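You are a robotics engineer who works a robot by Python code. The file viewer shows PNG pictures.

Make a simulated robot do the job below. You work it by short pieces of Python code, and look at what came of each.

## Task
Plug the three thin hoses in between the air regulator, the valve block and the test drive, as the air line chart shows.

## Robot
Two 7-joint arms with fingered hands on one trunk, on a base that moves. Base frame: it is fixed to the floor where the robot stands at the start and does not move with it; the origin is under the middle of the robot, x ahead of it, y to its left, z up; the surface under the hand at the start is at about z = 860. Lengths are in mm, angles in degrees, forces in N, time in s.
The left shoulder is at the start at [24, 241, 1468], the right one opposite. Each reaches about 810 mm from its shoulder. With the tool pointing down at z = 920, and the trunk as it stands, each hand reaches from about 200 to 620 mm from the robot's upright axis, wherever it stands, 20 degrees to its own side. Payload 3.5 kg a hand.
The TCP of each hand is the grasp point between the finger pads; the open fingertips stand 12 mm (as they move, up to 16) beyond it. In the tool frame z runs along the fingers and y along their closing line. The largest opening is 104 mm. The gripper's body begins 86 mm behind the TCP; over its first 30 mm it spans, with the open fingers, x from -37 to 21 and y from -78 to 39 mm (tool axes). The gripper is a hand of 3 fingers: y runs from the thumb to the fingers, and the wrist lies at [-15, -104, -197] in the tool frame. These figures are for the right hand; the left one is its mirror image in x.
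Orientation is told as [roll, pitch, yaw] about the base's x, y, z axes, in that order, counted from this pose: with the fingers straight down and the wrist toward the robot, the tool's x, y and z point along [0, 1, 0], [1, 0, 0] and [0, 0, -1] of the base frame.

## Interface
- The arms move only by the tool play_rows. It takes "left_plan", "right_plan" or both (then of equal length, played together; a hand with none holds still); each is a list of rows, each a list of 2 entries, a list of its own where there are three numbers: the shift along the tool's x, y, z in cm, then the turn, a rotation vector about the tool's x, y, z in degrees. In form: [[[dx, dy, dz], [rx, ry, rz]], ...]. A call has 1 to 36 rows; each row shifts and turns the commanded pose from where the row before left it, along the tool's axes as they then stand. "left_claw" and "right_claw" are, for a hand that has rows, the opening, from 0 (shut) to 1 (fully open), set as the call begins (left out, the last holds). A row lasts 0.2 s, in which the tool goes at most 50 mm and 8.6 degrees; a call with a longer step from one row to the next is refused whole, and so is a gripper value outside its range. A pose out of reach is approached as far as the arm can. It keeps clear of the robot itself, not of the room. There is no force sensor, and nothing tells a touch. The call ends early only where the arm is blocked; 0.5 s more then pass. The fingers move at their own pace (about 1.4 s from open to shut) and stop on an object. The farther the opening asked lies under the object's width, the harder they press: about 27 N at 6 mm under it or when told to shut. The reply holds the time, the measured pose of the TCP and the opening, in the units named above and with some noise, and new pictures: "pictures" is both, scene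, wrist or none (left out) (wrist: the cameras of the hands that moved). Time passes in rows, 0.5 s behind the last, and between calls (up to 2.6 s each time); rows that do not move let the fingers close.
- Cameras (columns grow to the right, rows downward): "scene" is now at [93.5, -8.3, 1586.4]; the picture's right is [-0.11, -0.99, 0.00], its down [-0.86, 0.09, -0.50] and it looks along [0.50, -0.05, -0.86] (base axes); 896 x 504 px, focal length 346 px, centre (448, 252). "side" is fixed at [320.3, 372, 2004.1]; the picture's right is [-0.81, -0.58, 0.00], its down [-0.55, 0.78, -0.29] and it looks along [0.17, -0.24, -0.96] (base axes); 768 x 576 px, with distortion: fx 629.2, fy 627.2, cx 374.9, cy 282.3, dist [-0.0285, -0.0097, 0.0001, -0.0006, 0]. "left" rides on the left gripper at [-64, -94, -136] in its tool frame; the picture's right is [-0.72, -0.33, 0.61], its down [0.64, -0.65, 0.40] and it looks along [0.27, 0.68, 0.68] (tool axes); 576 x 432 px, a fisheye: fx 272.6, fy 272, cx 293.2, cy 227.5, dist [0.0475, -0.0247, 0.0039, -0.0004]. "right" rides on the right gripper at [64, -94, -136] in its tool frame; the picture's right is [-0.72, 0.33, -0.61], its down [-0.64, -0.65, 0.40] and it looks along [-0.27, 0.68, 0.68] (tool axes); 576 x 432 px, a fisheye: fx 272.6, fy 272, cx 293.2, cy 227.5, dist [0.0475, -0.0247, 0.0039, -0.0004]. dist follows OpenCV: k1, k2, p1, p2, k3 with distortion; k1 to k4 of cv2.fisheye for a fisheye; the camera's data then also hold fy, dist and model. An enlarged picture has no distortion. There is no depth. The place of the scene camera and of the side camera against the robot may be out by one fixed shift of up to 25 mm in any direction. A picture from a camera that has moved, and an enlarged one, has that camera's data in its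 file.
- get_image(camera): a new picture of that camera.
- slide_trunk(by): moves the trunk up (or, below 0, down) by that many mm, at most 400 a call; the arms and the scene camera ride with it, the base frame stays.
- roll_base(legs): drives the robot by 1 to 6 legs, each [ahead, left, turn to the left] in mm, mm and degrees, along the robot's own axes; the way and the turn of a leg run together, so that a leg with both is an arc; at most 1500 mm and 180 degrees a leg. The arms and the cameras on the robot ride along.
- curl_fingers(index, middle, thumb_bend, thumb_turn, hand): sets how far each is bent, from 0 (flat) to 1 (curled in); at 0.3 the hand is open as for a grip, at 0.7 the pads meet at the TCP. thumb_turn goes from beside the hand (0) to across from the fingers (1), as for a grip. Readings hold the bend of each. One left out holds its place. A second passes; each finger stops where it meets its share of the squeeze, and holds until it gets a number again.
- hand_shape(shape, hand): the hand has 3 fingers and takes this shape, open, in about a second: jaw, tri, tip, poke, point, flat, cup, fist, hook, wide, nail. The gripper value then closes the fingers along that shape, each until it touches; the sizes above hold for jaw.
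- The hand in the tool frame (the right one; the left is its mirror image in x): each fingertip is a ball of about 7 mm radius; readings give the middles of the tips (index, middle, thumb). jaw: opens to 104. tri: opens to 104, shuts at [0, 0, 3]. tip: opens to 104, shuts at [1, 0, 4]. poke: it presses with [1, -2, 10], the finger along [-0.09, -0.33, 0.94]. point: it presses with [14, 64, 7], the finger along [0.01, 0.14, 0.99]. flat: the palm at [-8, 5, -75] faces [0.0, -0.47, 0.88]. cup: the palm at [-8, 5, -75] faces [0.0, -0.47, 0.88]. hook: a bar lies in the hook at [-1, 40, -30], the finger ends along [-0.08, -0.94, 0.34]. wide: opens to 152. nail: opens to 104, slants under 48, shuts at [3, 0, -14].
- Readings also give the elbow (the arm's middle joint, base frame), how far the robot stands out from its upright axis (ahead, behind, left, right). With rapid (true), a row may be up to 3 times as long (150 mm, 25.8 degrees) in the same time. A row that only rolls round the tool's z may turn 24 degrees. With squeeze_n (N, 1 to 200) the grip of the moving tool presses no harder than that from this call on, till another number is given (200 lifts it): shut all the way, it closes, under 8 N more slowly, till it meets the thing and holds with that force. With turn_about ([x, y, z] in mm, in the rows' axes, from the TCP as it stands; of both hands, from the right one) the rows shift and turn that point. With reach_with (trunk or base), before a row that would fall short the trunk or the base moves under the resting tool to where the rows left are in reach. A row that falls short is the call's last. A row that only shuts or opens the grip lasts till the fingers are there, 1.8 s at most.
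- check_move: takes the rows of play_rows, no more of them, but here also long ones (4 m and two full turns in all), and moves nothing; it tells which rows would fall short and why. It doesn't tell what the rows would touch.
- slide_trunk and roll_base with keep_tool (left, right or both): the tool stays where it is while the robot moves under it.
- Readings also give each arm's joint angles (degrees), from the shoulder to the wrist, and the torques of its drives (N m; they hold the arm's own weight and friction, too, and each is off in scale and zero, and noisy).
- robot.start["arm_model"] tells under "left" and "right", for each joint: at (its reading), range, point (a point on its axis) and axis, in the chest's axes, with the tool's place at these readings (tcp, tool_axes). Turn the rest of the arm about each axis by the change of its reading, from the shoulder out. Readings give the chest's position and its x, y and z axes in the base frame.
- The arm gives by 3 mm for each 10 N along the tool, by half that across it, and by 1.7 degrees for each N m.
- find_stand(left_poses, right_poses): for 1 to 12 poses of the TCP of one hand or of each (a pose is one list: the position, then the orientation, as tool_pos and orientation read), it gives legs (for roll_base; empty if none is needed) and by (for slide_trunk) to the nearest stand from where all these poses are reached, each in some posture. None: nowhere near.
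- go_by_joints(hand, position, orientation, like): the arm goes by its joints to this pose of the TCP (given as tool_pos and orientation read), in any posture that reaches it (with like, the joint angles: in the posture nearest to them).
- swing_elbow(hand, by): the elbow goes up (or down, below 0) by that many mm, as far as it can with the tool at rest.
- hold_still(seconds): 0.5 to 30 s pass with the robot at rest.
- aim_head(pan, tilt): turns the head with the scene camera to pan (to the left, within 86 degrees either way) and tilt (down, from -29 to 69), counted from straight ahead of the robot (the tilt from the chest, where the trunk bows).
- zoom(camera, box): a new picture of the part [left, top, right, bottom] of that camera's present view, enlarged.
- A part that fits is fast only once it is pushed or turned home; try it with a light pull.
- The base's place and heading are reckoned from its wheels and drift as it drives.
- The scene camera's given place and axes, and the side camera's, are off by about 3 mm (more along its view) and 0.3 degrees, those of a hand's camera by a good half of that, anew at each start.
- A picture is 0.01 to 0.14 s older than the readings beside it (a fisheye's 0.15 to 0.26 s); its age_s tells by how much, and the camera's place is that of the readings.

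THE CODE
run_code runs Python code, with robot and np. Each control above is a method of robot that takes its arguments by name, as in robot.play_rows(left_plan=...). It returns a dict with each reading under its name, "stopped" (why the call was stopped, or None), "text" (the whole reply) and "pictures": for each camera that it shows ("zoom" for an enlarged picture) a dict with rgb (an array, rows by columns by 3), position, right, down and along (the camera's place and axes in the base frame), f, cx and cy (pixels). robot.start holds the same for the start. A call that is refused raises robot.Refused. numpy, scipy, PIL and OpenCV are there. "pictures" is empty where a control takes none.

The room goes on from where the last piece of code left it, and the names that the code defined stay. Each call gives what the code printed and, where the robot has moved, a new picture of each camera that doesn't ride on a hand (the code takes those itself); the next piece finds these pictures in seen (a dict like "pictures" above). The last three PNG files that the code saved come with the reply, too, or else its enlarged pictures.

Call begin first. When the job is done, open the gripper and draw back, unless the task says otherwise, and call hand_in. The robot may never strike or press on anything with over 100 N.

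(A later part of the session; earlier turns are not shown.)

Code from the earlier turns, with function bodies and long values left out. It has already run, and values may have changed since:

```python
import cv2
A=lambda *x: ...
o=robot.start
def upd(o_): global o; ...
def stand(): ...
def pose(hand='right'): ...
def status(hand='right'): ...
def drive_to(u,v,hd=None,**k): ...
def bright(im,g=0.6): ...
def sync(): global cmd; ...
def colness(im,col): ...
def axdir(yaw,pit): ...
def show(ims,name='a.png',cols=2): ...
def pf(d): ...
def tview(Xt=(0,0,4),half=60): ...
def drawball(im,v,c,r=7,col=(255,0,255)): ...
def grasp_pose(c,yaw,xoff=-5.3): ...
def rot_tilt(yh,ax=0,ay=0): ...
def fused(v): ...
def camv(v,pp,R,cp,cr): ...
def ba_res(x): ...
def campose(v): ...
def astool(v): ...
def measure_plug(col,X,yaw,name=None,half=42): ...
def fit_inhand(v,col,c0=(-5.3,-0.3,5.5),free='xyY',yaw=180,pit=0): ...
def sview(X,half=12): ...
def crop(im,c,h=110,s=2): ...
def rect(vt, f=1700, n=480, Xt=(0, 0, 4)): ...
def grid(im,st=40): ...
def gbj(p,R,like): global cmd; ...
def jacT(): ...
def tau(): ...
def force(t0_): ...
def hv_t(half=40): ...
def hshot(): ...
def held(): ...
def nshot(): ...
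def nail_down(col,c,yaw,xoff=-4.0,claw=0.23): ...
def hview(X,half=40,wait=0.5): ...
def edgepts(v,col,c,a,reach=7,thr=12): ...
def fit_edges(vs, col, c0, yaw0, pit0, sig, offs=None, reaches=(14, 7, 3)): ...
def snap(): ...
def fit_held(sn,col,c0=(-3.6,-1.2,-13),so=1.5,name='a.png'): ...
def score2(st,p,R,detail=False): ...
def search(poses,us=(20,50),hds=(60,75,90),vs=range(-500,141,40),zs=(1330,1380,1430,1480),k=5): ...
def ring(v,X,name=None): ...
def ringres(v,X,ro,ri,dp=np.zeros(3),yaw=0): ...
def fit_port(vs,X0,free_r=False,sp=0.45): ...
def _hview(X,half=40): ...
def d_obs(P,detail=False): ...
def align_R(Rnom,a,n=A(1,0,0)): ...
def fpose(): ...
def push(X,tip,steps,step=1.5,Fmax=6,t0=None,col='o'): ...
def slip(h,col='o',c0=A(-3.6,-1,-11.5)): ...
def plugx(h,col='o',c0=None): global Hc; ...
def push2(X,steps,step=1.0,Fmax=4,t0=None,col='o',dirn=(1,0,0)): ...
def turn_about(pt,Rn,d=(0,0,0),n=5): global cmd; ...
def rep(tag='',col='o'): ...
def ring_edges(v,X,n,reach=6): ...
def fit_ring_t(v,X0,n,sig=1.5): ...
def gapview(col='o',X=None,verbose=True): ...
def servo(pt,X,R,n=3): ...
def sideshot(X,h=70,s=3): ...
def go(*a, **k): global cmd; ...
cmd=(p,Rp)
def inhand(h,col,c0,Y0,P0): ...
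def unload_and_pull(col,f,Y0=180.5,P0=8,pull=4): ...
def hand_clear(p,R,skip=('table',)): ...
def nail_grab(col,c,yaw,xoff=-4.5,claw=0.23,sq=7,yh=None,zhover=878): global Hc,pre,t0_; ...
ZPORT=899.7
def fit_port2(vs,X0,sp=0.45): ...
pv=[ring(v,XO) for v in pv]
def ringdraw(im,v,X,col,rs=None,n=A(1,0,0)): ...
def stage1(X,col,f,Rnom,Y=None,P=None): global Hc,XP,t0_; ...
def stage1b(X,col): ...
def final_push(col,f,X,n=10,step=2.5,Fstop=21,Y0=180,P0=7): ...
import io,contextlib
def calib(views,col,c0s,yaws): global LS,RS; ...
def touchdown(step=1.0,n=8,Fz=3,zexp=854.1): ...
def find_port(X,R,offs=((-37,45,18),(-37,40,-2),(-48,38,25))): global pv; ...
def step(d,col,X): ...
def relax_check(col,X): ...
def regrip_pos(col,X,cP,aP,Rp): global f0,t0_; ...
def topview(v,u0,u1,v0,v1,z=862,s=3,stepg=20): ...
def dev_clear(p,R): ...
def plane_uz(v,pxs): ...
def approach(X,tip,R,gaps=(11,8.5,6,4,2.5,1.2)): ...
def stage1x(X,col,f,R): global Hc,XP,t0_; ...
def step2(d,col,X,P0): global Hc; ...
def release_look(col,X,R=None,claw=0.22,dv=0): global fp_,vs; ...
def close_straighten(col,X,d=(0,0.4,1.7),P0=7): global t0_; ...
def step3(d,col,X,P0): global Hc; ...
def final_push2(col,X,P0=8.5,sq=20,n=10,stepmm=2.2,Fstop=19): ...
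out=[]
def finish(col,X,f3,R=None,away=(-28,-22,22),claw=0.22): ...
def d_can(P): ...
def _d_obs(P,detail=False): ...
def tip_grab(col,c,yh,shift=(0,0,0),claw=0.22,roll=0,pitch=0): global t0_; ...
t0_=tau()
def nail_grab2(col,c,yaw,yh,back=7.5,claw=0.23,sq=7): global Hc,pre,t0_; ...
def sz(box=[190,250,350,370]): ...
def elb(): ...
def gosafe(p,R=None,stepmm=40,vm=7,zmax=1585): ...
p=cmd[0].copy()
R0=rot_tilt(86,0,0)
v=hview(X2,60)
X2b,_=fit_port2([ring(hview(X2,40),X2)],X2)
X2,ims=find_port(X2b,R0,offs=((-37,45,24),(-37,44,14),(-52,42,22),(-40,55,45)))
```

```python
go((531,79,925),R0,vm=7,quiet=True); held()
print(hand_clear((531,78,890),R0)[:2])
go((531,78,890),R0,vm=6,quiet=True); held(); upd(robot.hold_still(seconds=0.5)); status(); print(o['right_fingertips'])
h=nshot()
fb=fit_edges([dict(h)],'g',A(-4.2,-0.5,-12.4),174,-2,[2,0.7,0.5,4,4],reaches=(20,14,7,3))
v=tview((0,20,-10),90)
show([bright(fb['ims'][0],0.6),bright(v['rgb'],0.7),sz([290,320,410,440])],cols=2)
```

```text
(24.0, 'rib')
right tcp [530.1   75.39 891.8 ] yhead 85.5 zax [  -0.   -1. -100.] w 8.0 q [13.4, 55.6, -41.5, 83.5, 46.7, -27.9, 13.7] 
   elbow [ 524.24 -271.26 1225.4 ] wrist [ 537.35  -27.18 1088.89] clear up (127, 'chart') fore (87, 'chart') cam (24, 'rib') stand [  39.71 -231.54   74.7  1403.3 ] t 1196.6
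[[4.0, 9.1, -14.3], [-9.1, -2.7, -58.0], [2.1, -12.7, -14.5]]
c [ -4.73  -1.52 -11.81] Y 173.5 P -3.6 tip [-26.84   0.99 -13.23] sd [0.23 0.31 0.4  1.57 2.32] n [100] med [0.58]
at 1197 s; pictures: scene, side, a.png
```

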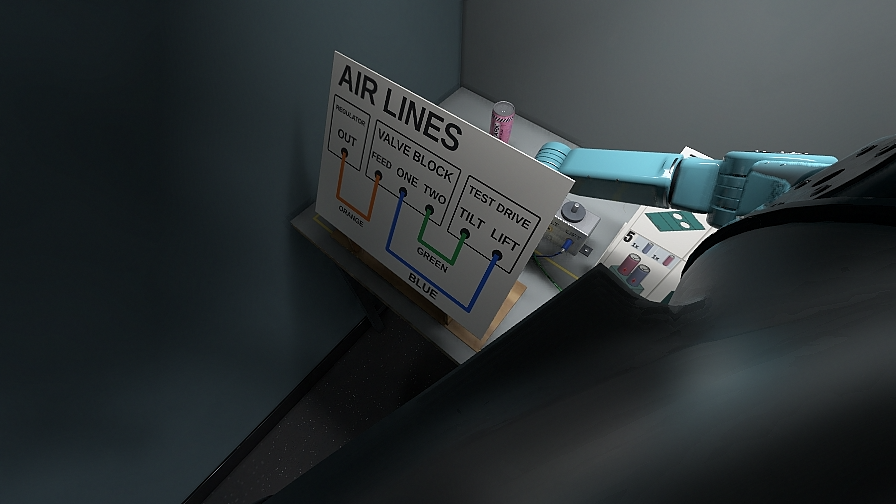

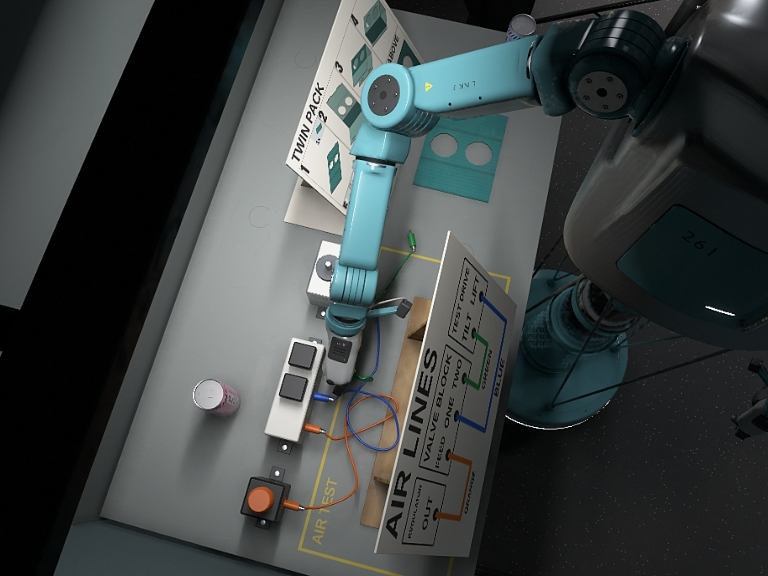

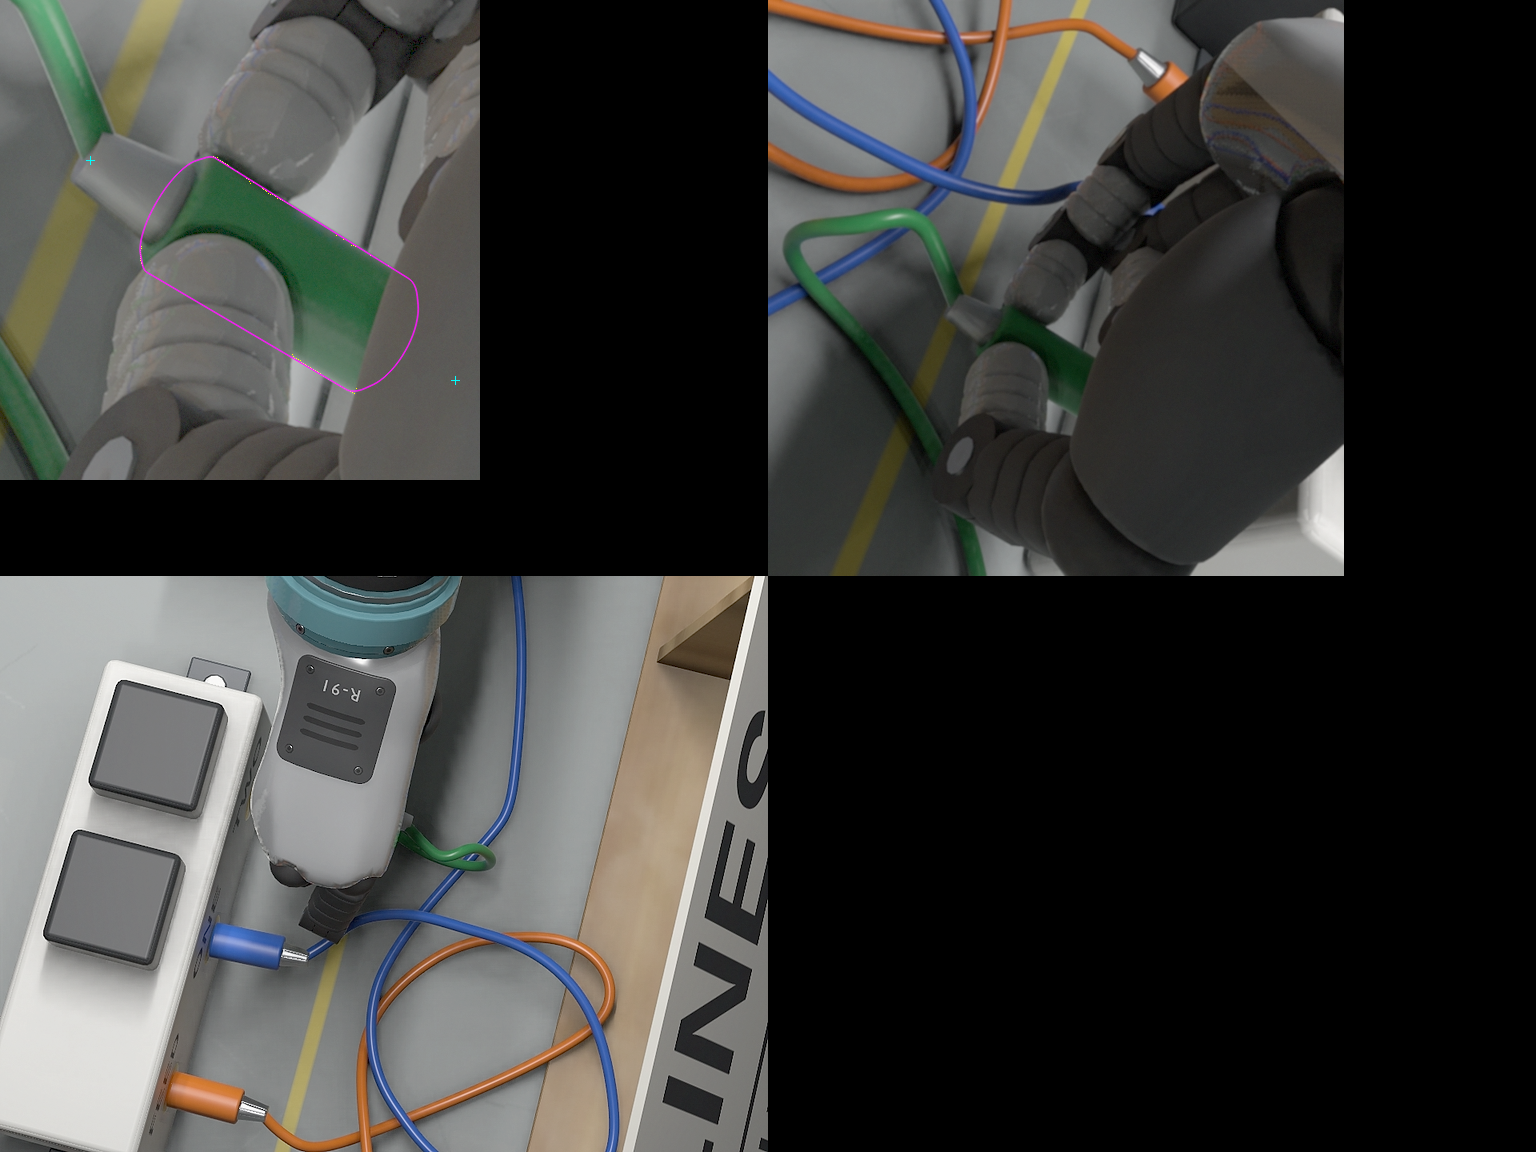

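```python
def push2(X,steps,step=1.0,Fmax=4,t0=None,col='o',dirn=(1,0,0)):
    global t0_
    t0=tau() if t0 is None else t0; t0_=t0; outs=[]
    for k in range(steps):
        f=step4(A(*dirn)*step,col,X); F=force(t0); outs.append(f)
        if abs(F[0])>Fmax or np.linalg.norm(F)>Fmax+4: break
    return t0,outs
def step4(d,col,X):
    # in-hand tracking around the present in-hand pose HP=(c,Y,P)
    global HP
    go(d=d,vm=2,quiet=True,lim=25); p,Rm=fpose(); F=force(t0_); h=nshot(); best=None
    for dx in (0,-1.2,1.2):
        with contextlib.redirect_stdout(io.StringIO()): f=fit_edges([dict(h)],col,HP[0]+A(dx,0,0),HP[1],HP[2],[2,0.4,0.5,1.5,2],reaches=(14,10,7,3))
        sc=(f['med'][0] or 9)+3/max(1,f['n'][0])**0.5+0.03*abs(dx)
        if best is None or sc<best[0]: best=(sc,f)
    f=best[1]; HP=(A(f['c'][0],0.7*HP[0][1]+0.3*f['c'][1],0.7*HP[0][2]+0.3*f['c'][2]),0.5*(HP[1]+f['Y']),0.5*(HP[2]+f['P'])); out.append(bright(f['ims'][0],0.65))
    print('tip',p+Rm@f['tip']-X,'F',F,'c',f['c'],'Y %.1f P %.1f'%(f['Y'],f['P']),'dir',np.round(np.degrees((Rm@f['a'])[1:]),1),'med',f['med'],f['n'],'w',o['right_gripper_width']); f['tw']=p+Rm@f['tip']-X; return f
HP=(fb['c'].copy(),fb['Y'],fb['P']); out=[]
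fs=stage1x(X2,'g',fb,align_R(rot_tilt(90,1,0),axdir(174,0))); status()
show([out[0],out[-1],sz([290,340,380,430])],cols=2)
```

```text
gap 10 tip err [-0.97 -1.54  1.39] bias [-0.68 -1.08  0.97] F [-0. -0. -0.]
gap 8 tip err [-1.17  0.16 -0.4 ] bias [-1.15 -1.01  0.81] F [ 0.04  0.94 -1.38]
gap 6.5 tip err [ 0.13 -0.83 -1.01] bias [-1.09 -1.34  0.41] F [-0.07 -0.69  0.37]
gap 5 tip err [ 0.04 -0.63  0.63] bias [-1.08 -1.59  0.66] F [-0.24 -0.25 -0.06]
gap 3.5 tip err [-0.37  0.58 -0.54] bias [-1.22 -1.36  0.44] F [-0.21 -0.9   0.79]
gap 2.2 tip err [-0.14  0.34 -0.51] bias [-1.28 -1.23  0.24] F [-0.31 -0.23 -0.23]
tip [-1.41  0.16 -0.36] F [ 0.43  0.19 -0.19] c [ -4.68  -1.73 -11.84] Y 174.5 P -3.8 dir [-0.6  3.9] med [0.35] [139] w 8.0
tip [ 0.1  -0.62  1.46] F [ 0.16 -0.3   0.74] c [ -4.66  -1.77 -11.9 ] Y 174.8 P -4.2 dir [-0.9  4.3] med [0.31] [150] w 8.0
tip [ 0.43 -0.66  0.29] F [-2.2   0.28  0.12] c [ -4.16  -1.89 -11.84] Y 175.2 P -4.2 dir [-1.4  4.3] med [0.35] [144] w 8.2
tip [ 2.91 -1.69  1.16] F [-2.7  0.6 -1.2] c [ -5.38  -1.9  -12.08] Y 176.0 P -4.7 dir [-2.1  4.8] med [0.45] [162] w 8.2
tip [ 2.88 -1.73  0.65] F [-3.66 -0.46  0.25] c [ -4.11  -2.14 -11.7 ] Y 176.7 P -4.4 dir [-2.8  4.6] med [0.43] [174] w 8.2
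right tcp [547.99  80.54 887.1 ] yhead 83.8 zax [   0.   -2. -100.] w 8.2 q [16.1, 54.6, -42.5, 78.9, 50.1, -28.2, 10.6] 
   elbow [ 523.85 -261.45 1224.4 ] wrist [ 551.7   -19.48 1086.36] clear up (120, 'chart') fore (91, 'chart') cam (39, 'rib') stand [  39.71 -231.54   74.7  1403.5 ] t 1209.1
at 1209 s; pictures: scene, side, a.png
```

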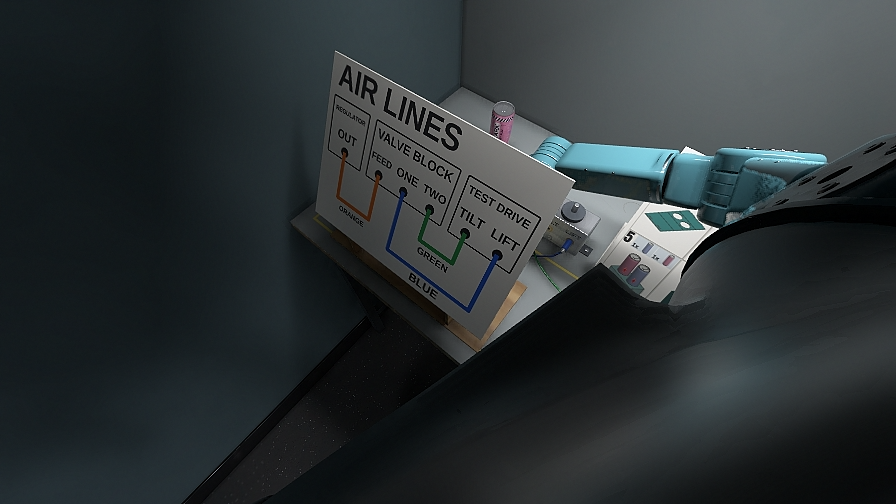

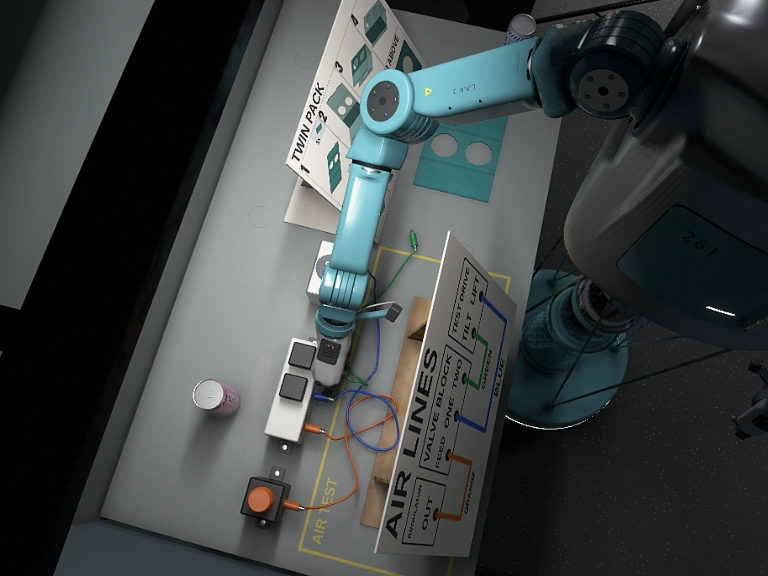

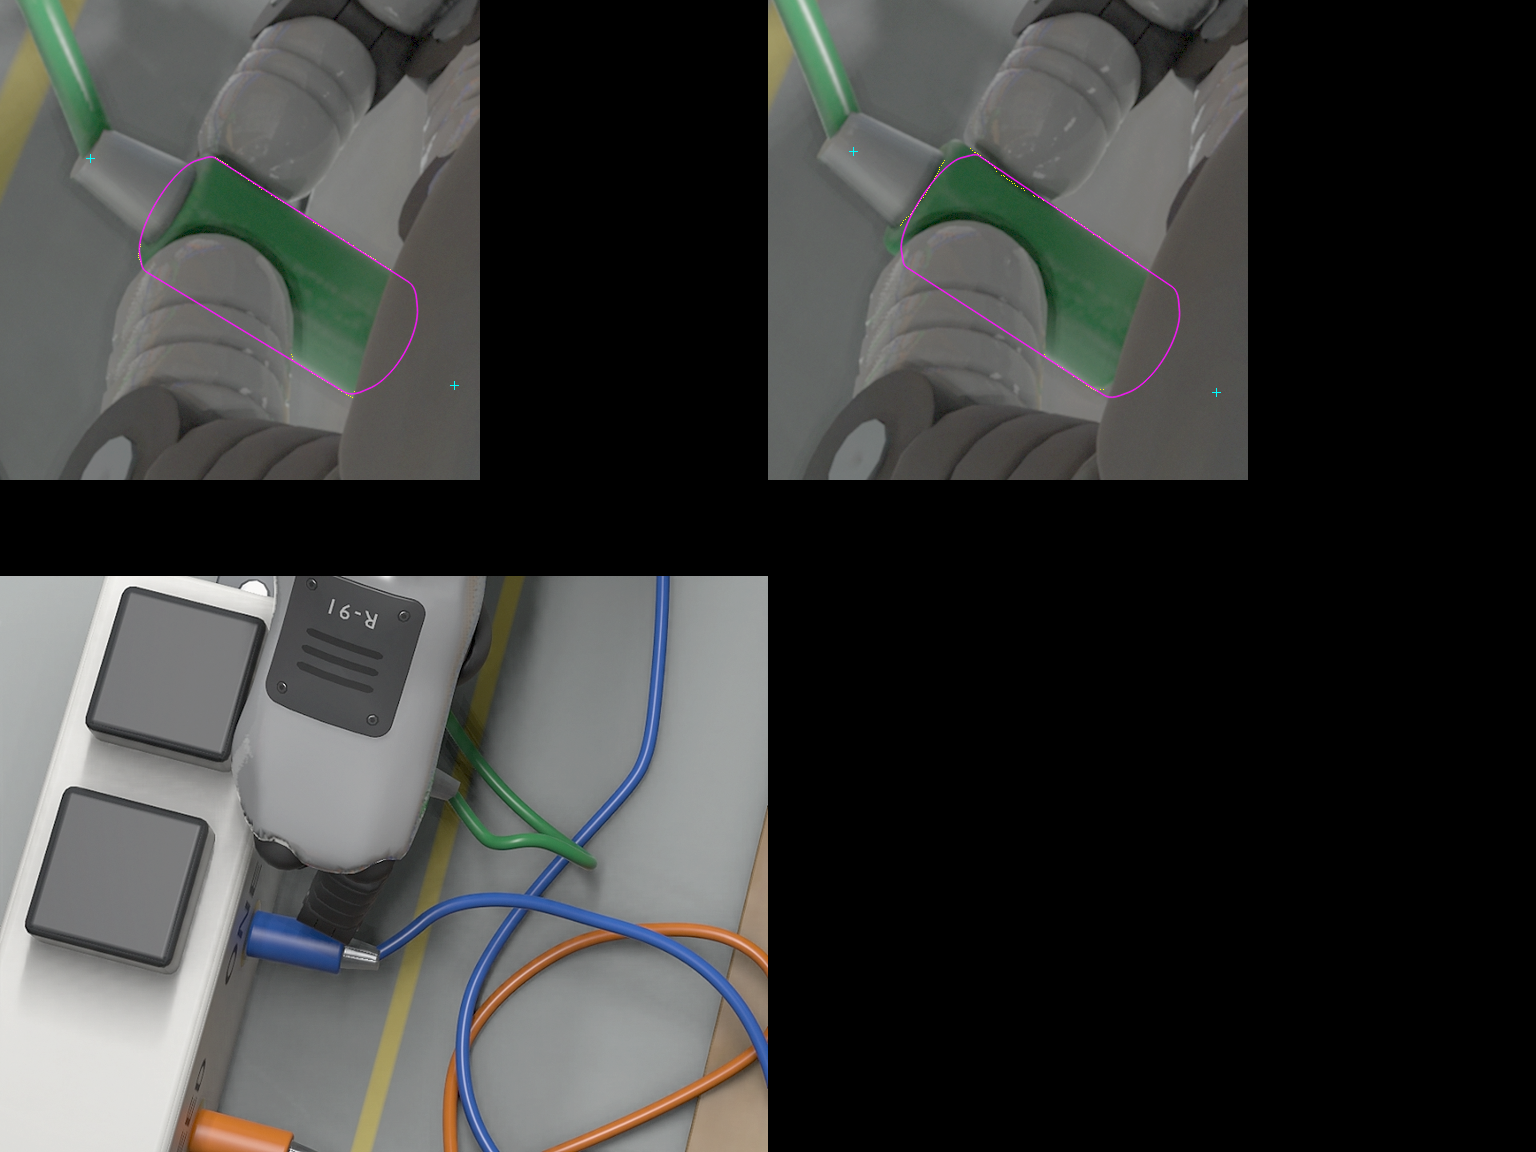

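```python
import inspect
HP=(A(-2.2,-1.9,-11.8),176,-4.3)
f=step4((0,0,0),'g',X2)
v=hview(X2-A(6,0,0),26)
show([bright(f['ims'][0],0.7),bright(v['rgb'],0.7)])
status()
```

```text
tip [ 0.8  -1.87  0.77] F [-3.84 -0.26  0.62] c [ -2.07  -2.33 -11.65] Y 177.2 P -4.9 dir [-3.3  5.1] med [0.38] [164] w 8.2
right tcp [547.71  80.65 887.1 ] yhead 83.8 zax [   0.   -2. -100.] w 6.9 q [16.1, 54.6, -42.5, 78.9, 50.1, -28.2, 10.6] 
   elbow [ 523.78 -261.35 1224.45] wrist [ 551.63  -19.38 1086.4 ] clear up (120, 'chart') fore (91, 'chart') cam (39, 'rib') stand [  39.61 -231.5    74.7  1403.5 ] t 1210.4
at 1210 s; pictures: scene, side, a.png
```

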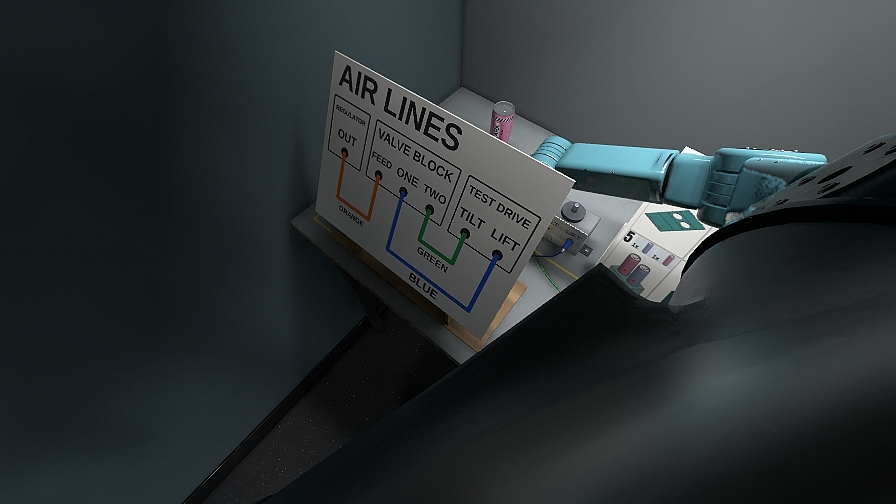

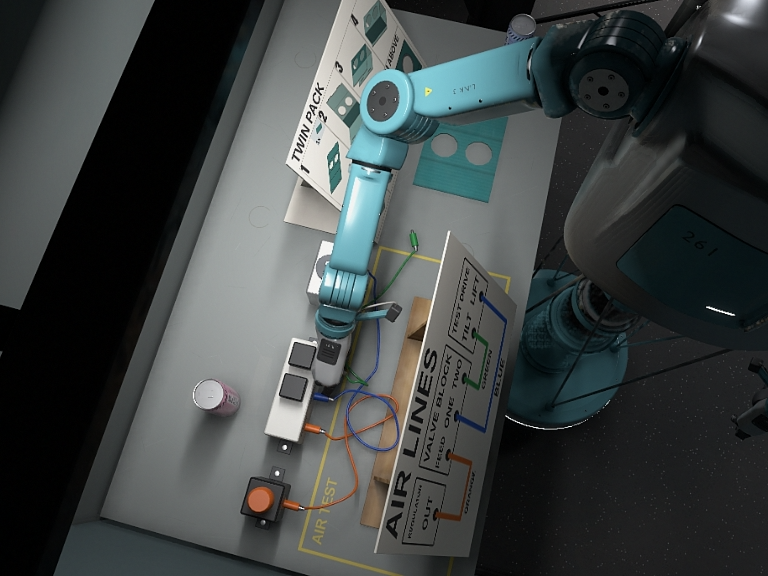

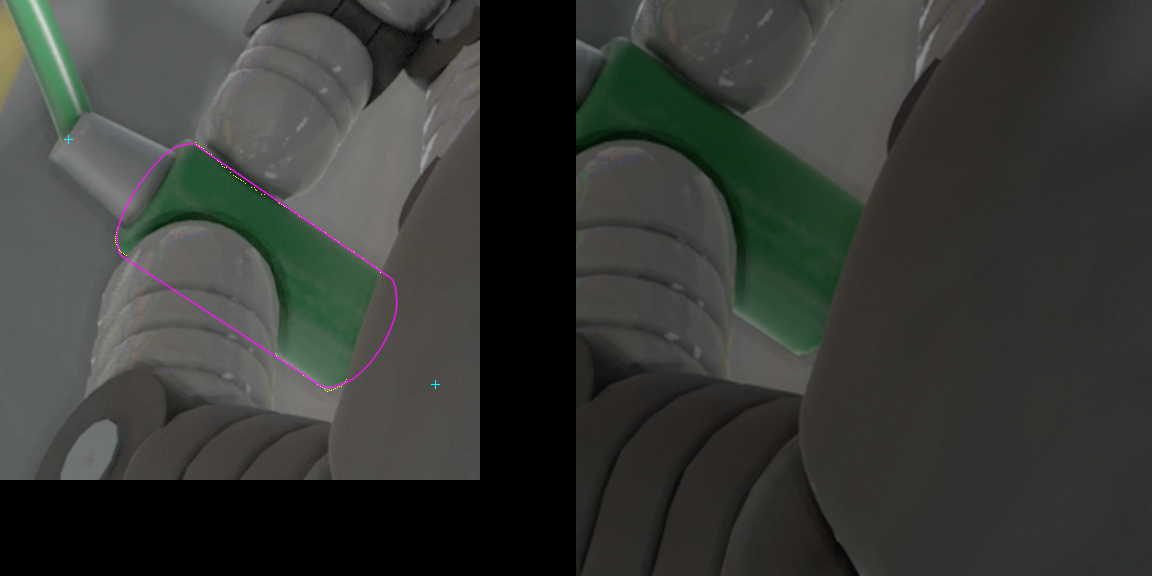

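```python
out=[]
for k in range(4):
    f=step4((-1.6,0,0),'g',X2)
show(out,cols=4)
status()
```

```text
tip [-0.31 -1.54  0.28] F [-1.82 -0.14 -0.2 ] c [ -2.76  -2.36 -11.25] Y 176.1 P -5.8 dir [-2.2  5.9] med [0.3] [166] w 6.7
tip [ 0.07 -1.3   2.03] F [-0.24 -0.19 -0.13] c [ -3.26  -2.11 -11.15] Y 175.1 P -6.2 dir [-1.2  6.3] med [0.5] [151] w 6.6
tip [-0.99 -0.87  1.38] F [ 0.03 -1.16  1.26] c [ -3.28  -2.04 -11.12] Y 175.2 P -6.2 dir [-1.3  6.3] med [0.62] [115] w 6.6
tip [-0.32 -0.23  1.  ] F [ 0.43 -0.53  0.49] c [ -5.67  -1.84 -11.26] Y 174.8 P -6.7 dir [-1.   6.8] med [0.56] [178] w 6.6
right tcp [543.32  81.51 887.4 ] yhead 83.8 zax [   0.   -2. -100.] w 6.6 q [15.4, 54.4, -41.9, 80.0, 48.3, -28.7, 12.2] 
   elbow [ 522.7  -263.79 1222.95] wrist [ 546.46  -20.44 1086.58] clear up (121, 'chart') fore (89, 'chart') cam (35, 'rib') stand [  39.71 -231.54   74.7  1403.6 ] t 1214.5
at 1214 s; pictures: scene, side, a.png
```

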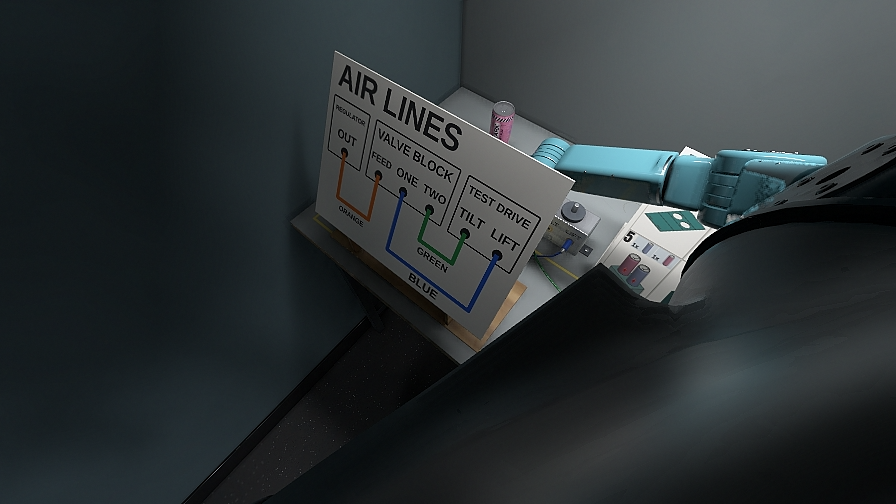

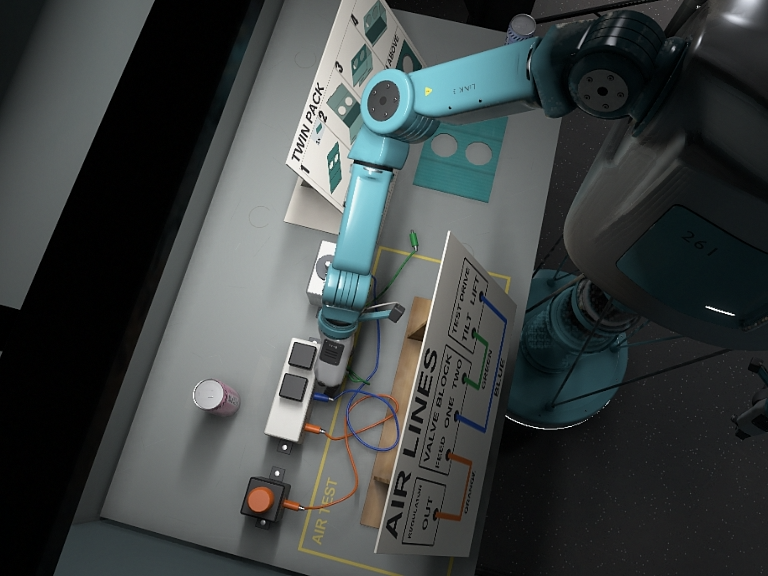

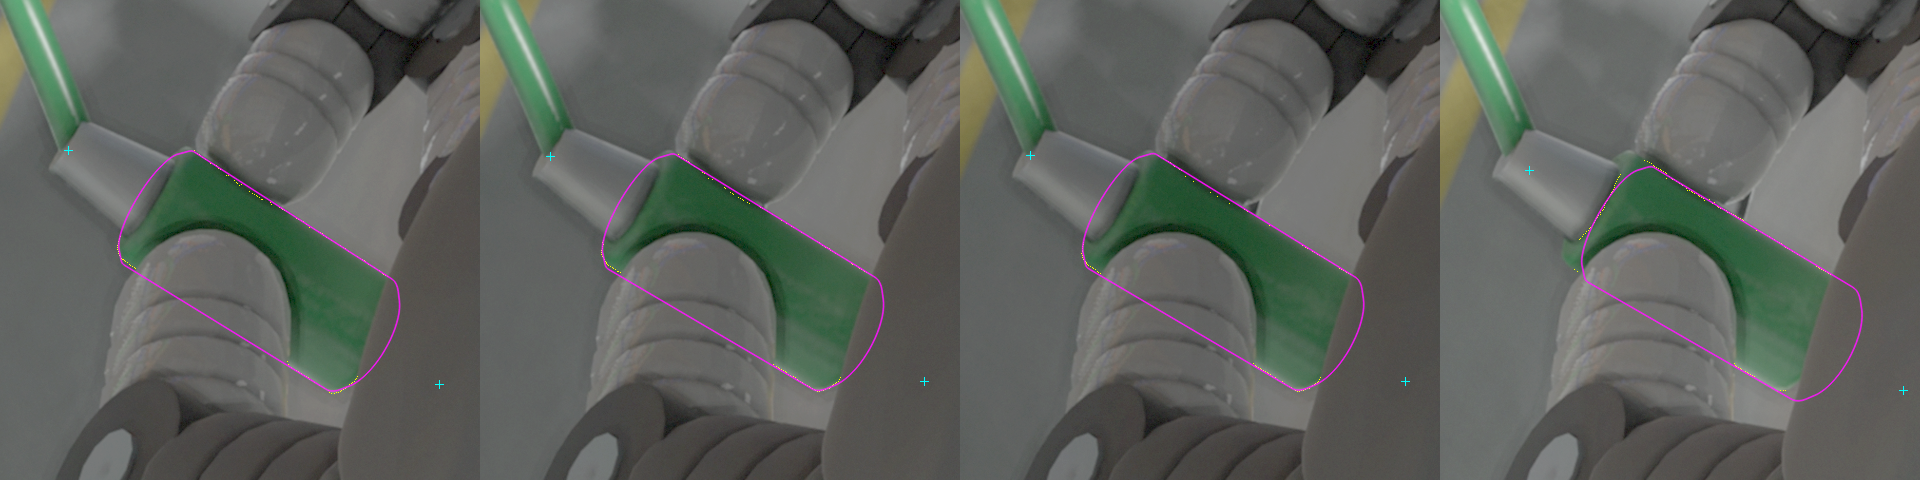

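```python
Rg=cmd[1].copy()
go(d=(-9,0,0),vm=3,quiet=True); print(force(t0_),o['right_gripper_width'])
Xold=X2.copy()
Xn,ims=find_port(X2,Rg,offs=((-37,20,14),(-37,45,24),(-37,44,14),(-45,42,22),(-40,55,45)))
print(Xn,Xn-Xold,o['right_gripper_width'])
show(ims,cols=3)
status()
```

```text
[ 0.69 -0.55  1.17] 6.6
port [570.72  78.38 899.59] r [9.29 6.25] dp [ 0.05  2.13  0.77 -0.07 -1.28 -0.66  0.23 -0.57  0.03  0.37 -0.29  0.29 -0.58  0.01 -0.28]
[570.72  78.38 899.59] [-0.42 -0.81 -0.33] 6.7
right tcp [530.97 132.69 945.4 ] yhead 83.8 zax [   0.   -2. -100.] w 6.7 q [23.7, 52.5, -40.4, 83.9, 47.6, -40.9, 13.9] 
   elbow [ 524.45 -234.67 1228.05] wrist [ 534.5    32.36 1144.49] clear up (103, 'chart') fore (67, 'chart') cam (61, 'rib') stand [  39.71 -231.54   74.7  1403.6 ] t 1224.1
at 1224 s; pictures: scene, side, a.png
```

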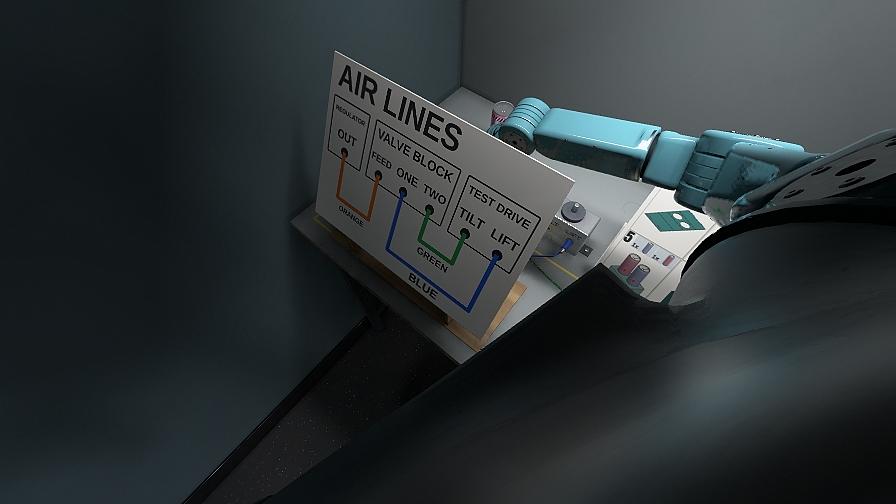

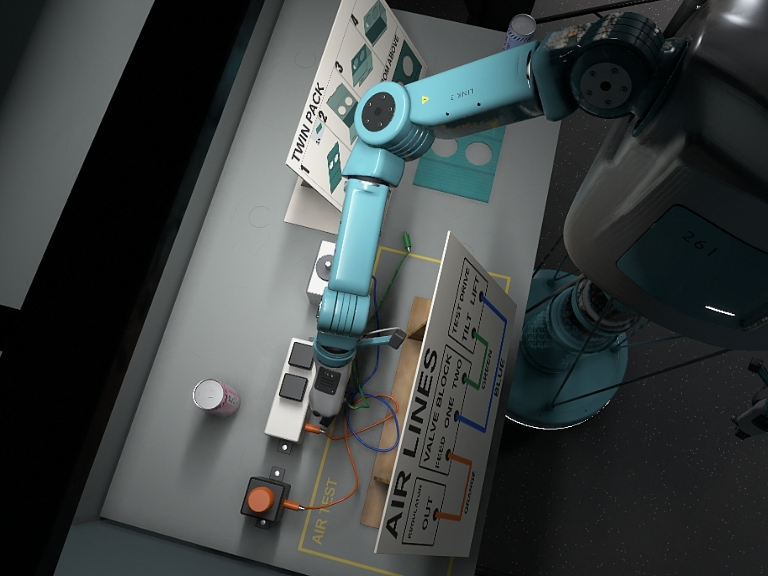

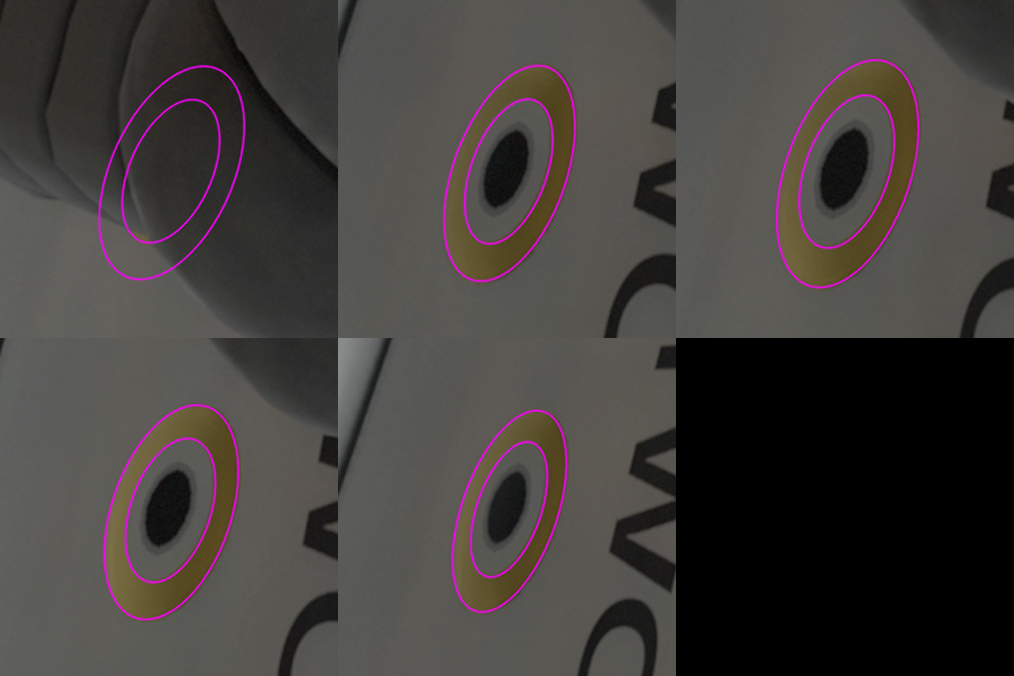

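```python
Xn,ims=fit_port2(pv[1:],Xn); print(Xn-Xold)
go((533,82,925),vm=8,quiet=True); go((532,80,889),vm=6,quiet=True)
h=nshot(); 
fb=fit_edges([dict(h)],'g',A(-3.2,-2.0,-11.2),175.3,-6,[1,.5,.5,1.5,3],reaches=(7,5,3))
print(o['right_gripper_width'])
v=hview(pose()[0]+pose()[1]@fb['c'],22)
show([bright(fb['ims'][0],0.6),bright(v['rgb'],0.6)]); status()
```

```text
port [570.64  78.88 899.83] r [9.28 6.24] dp [-0.06 -0.75 -0.55  0.24 -0.03  0.15  0.38  0.24  0.42 -0.56  0.54 -0.19]
[-0.49 -0.3  -0.09]
c [ -2.86  -3.08 -10.1 ] Y 176.1 P -2.3 tip [-25.09  -1.56 -10.99] sd [0.17 0.26 0.34 0.92 1.28] n [134] med [1.02]
6.8
right tcp [531.61  78.99 890.6 ] yhead 83.8 zax [   0.   -2. -100.] w 6.8 q [14.4, 54.6, -41.9, 82.9, 44.1, -29.7, 16.9] 
   elbow [ 521.47 -267.48 1225.83] wrist [ 533.48  -22.03 1091.7 ] clear up (124, 'chart') fore (82, 'chart') cam (24, 'rib') stand [  39.71 -231.54   74.7  1406.8 ] t 1228.7
at 1229 s; pictures: scene, side, a.png
```

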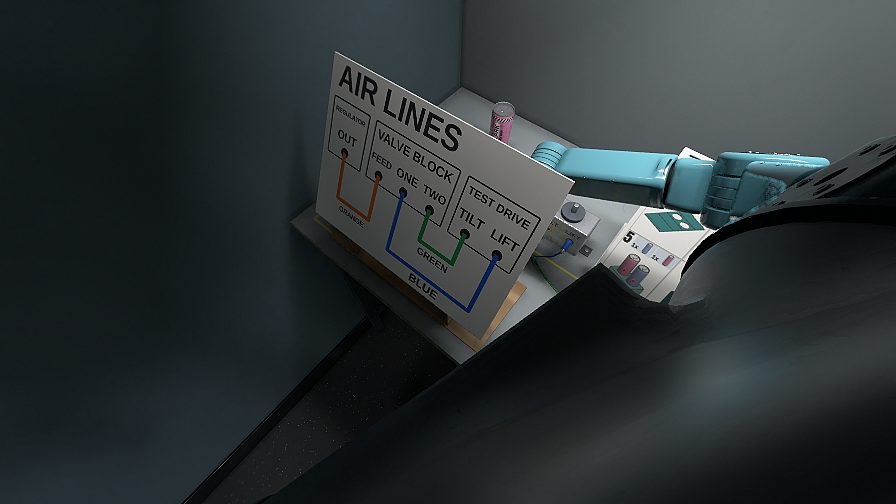

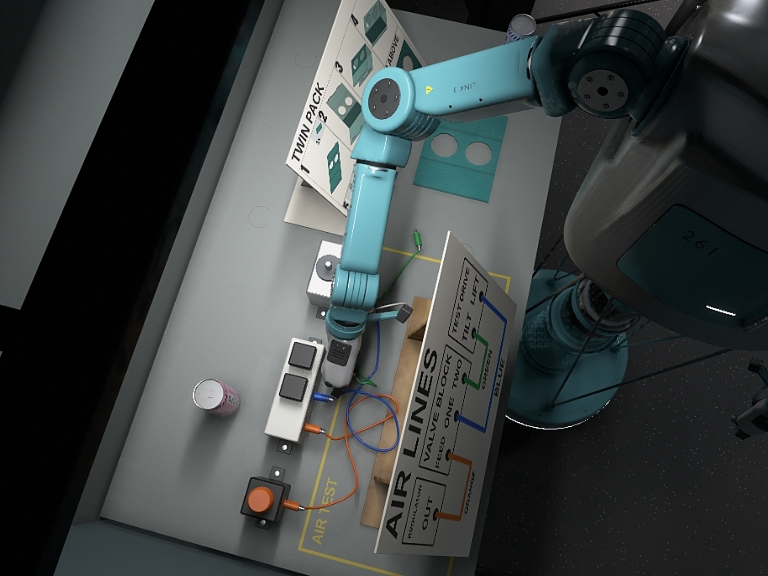

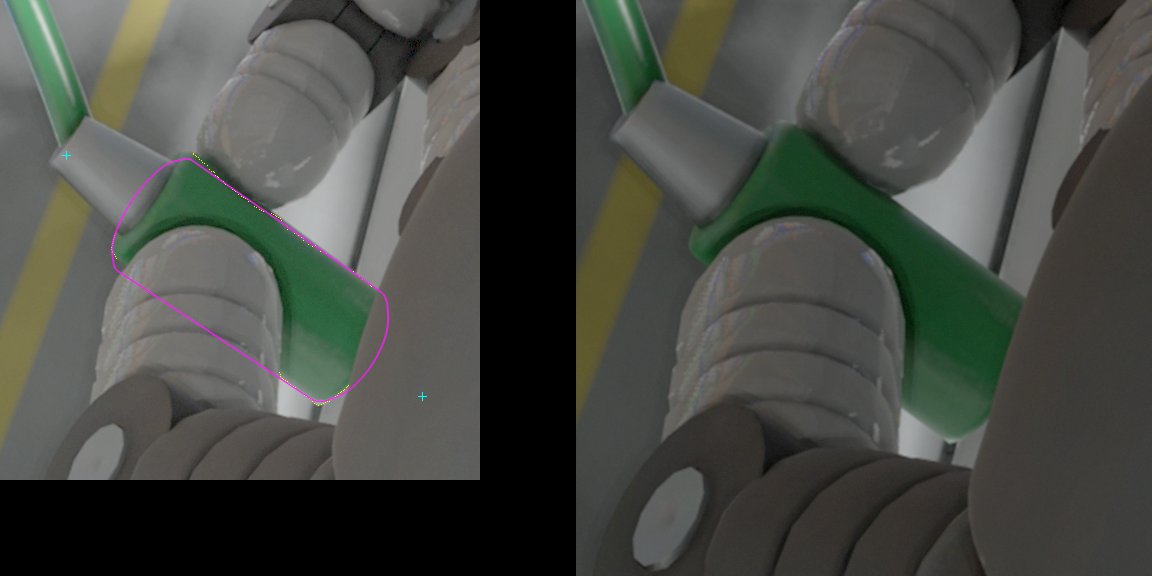

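```python
print(o['right_fingertips'])
ims=[]
for P0 in (-3,3,8):
    fb=fit_edges([dict(h)],'g',A(-3.2,-2.0,-11.0),176,P0,[1.5,1.0,1.5,3,6],reaches=(10,7,5,3)); ims.append(bright(fb['ims'][0],0.6))
show(ims,cols=3)
```

```text
[[4.7, 9.1, -14.4], [-9.1, -2.7, -58.0], [2.6, -13.0, -15.4]]
c [-5.15 -0.29 -6.6 ] Y 188.3 P -17.5 tip [-26.19  -3.35 -13.31] sd [0.27 0.42 0.56 1.18 1.42] n [179] med [1.18]
c [-4.96 -2.72 -9.85] Y 176.1 P -2.3 tip [-27.19  -1.22 -10.76] sd [0.3  0.53 0.7  2.19 3.05] n [131] med [0.89]
c [-4.97 -2.79 -9.93] Y 174.7 P -0.3 tip [-27.18  -0.74 -10.04] sd [0.31 0.54 0.71 2.2  3.09] n [127] med [0.83]
at 1229 s; pictures: a.png
```

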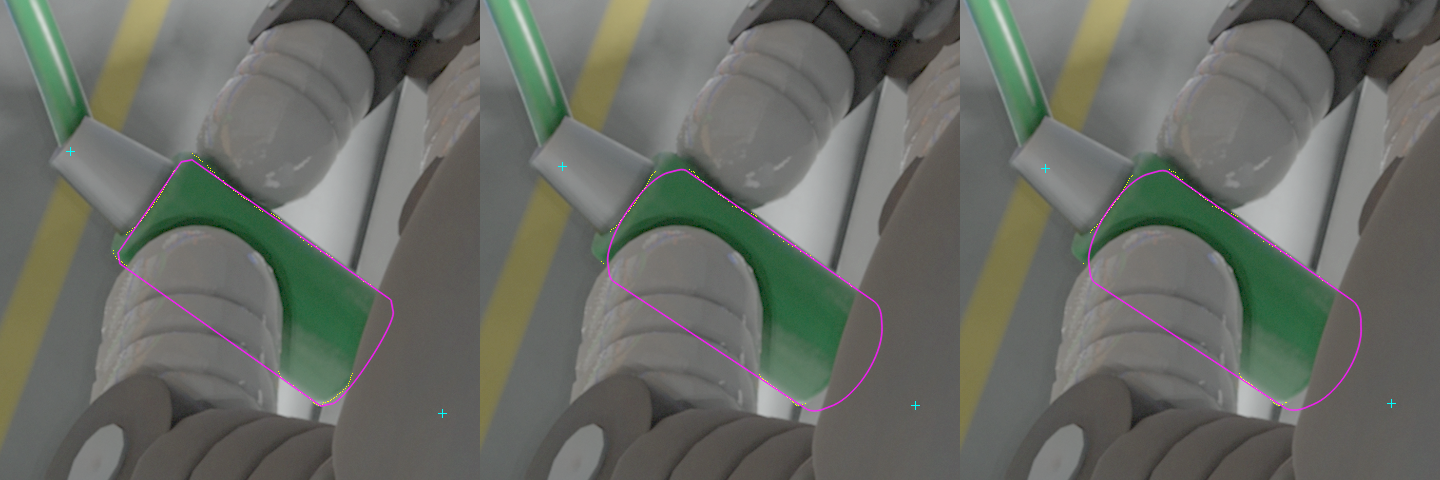

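```python
upd(robot.hold_still(seconds=0.5)); h=nshot()
fb=fit_edges([dict(h)],'g',A(-3.0,-2.0,-11.0),176,-3,[0.7,0.7,1.5,2,6],reaches=(5,4,3))
D=colness(h['rgb'],'g'); Dn=np.clip(D/np.percentile(D,99)*255,0,255).astype(np.uint8)
big=lambda im: cv2.resize(im,None,fx=1.3,fy=1.3,interpolation=cv2.INTER_CUBIC)
show([big(bright(h['rgb'],0.6)),big(bright(fb['ims'][0],0.6)),big(np.dstack([Dn]*3))],cols=3)
print(o['right_gripper_width'],o['right_fingertips'])
```

```text
c [-3.24 -2.33 -9.1 ] Y 176.4 P -2.2 tip [-25.48  -0.95  -9.93] sd [0.26 0.41 0.54 1.3  1.74] n [126] med [1.04]
6.8 [[4.7, 9.1, -14.4], [-9.1, -2.7, -58.0], [2.6, -13.0, -15.4]]
at 1229 s; pictures: scene, side, a.png
```

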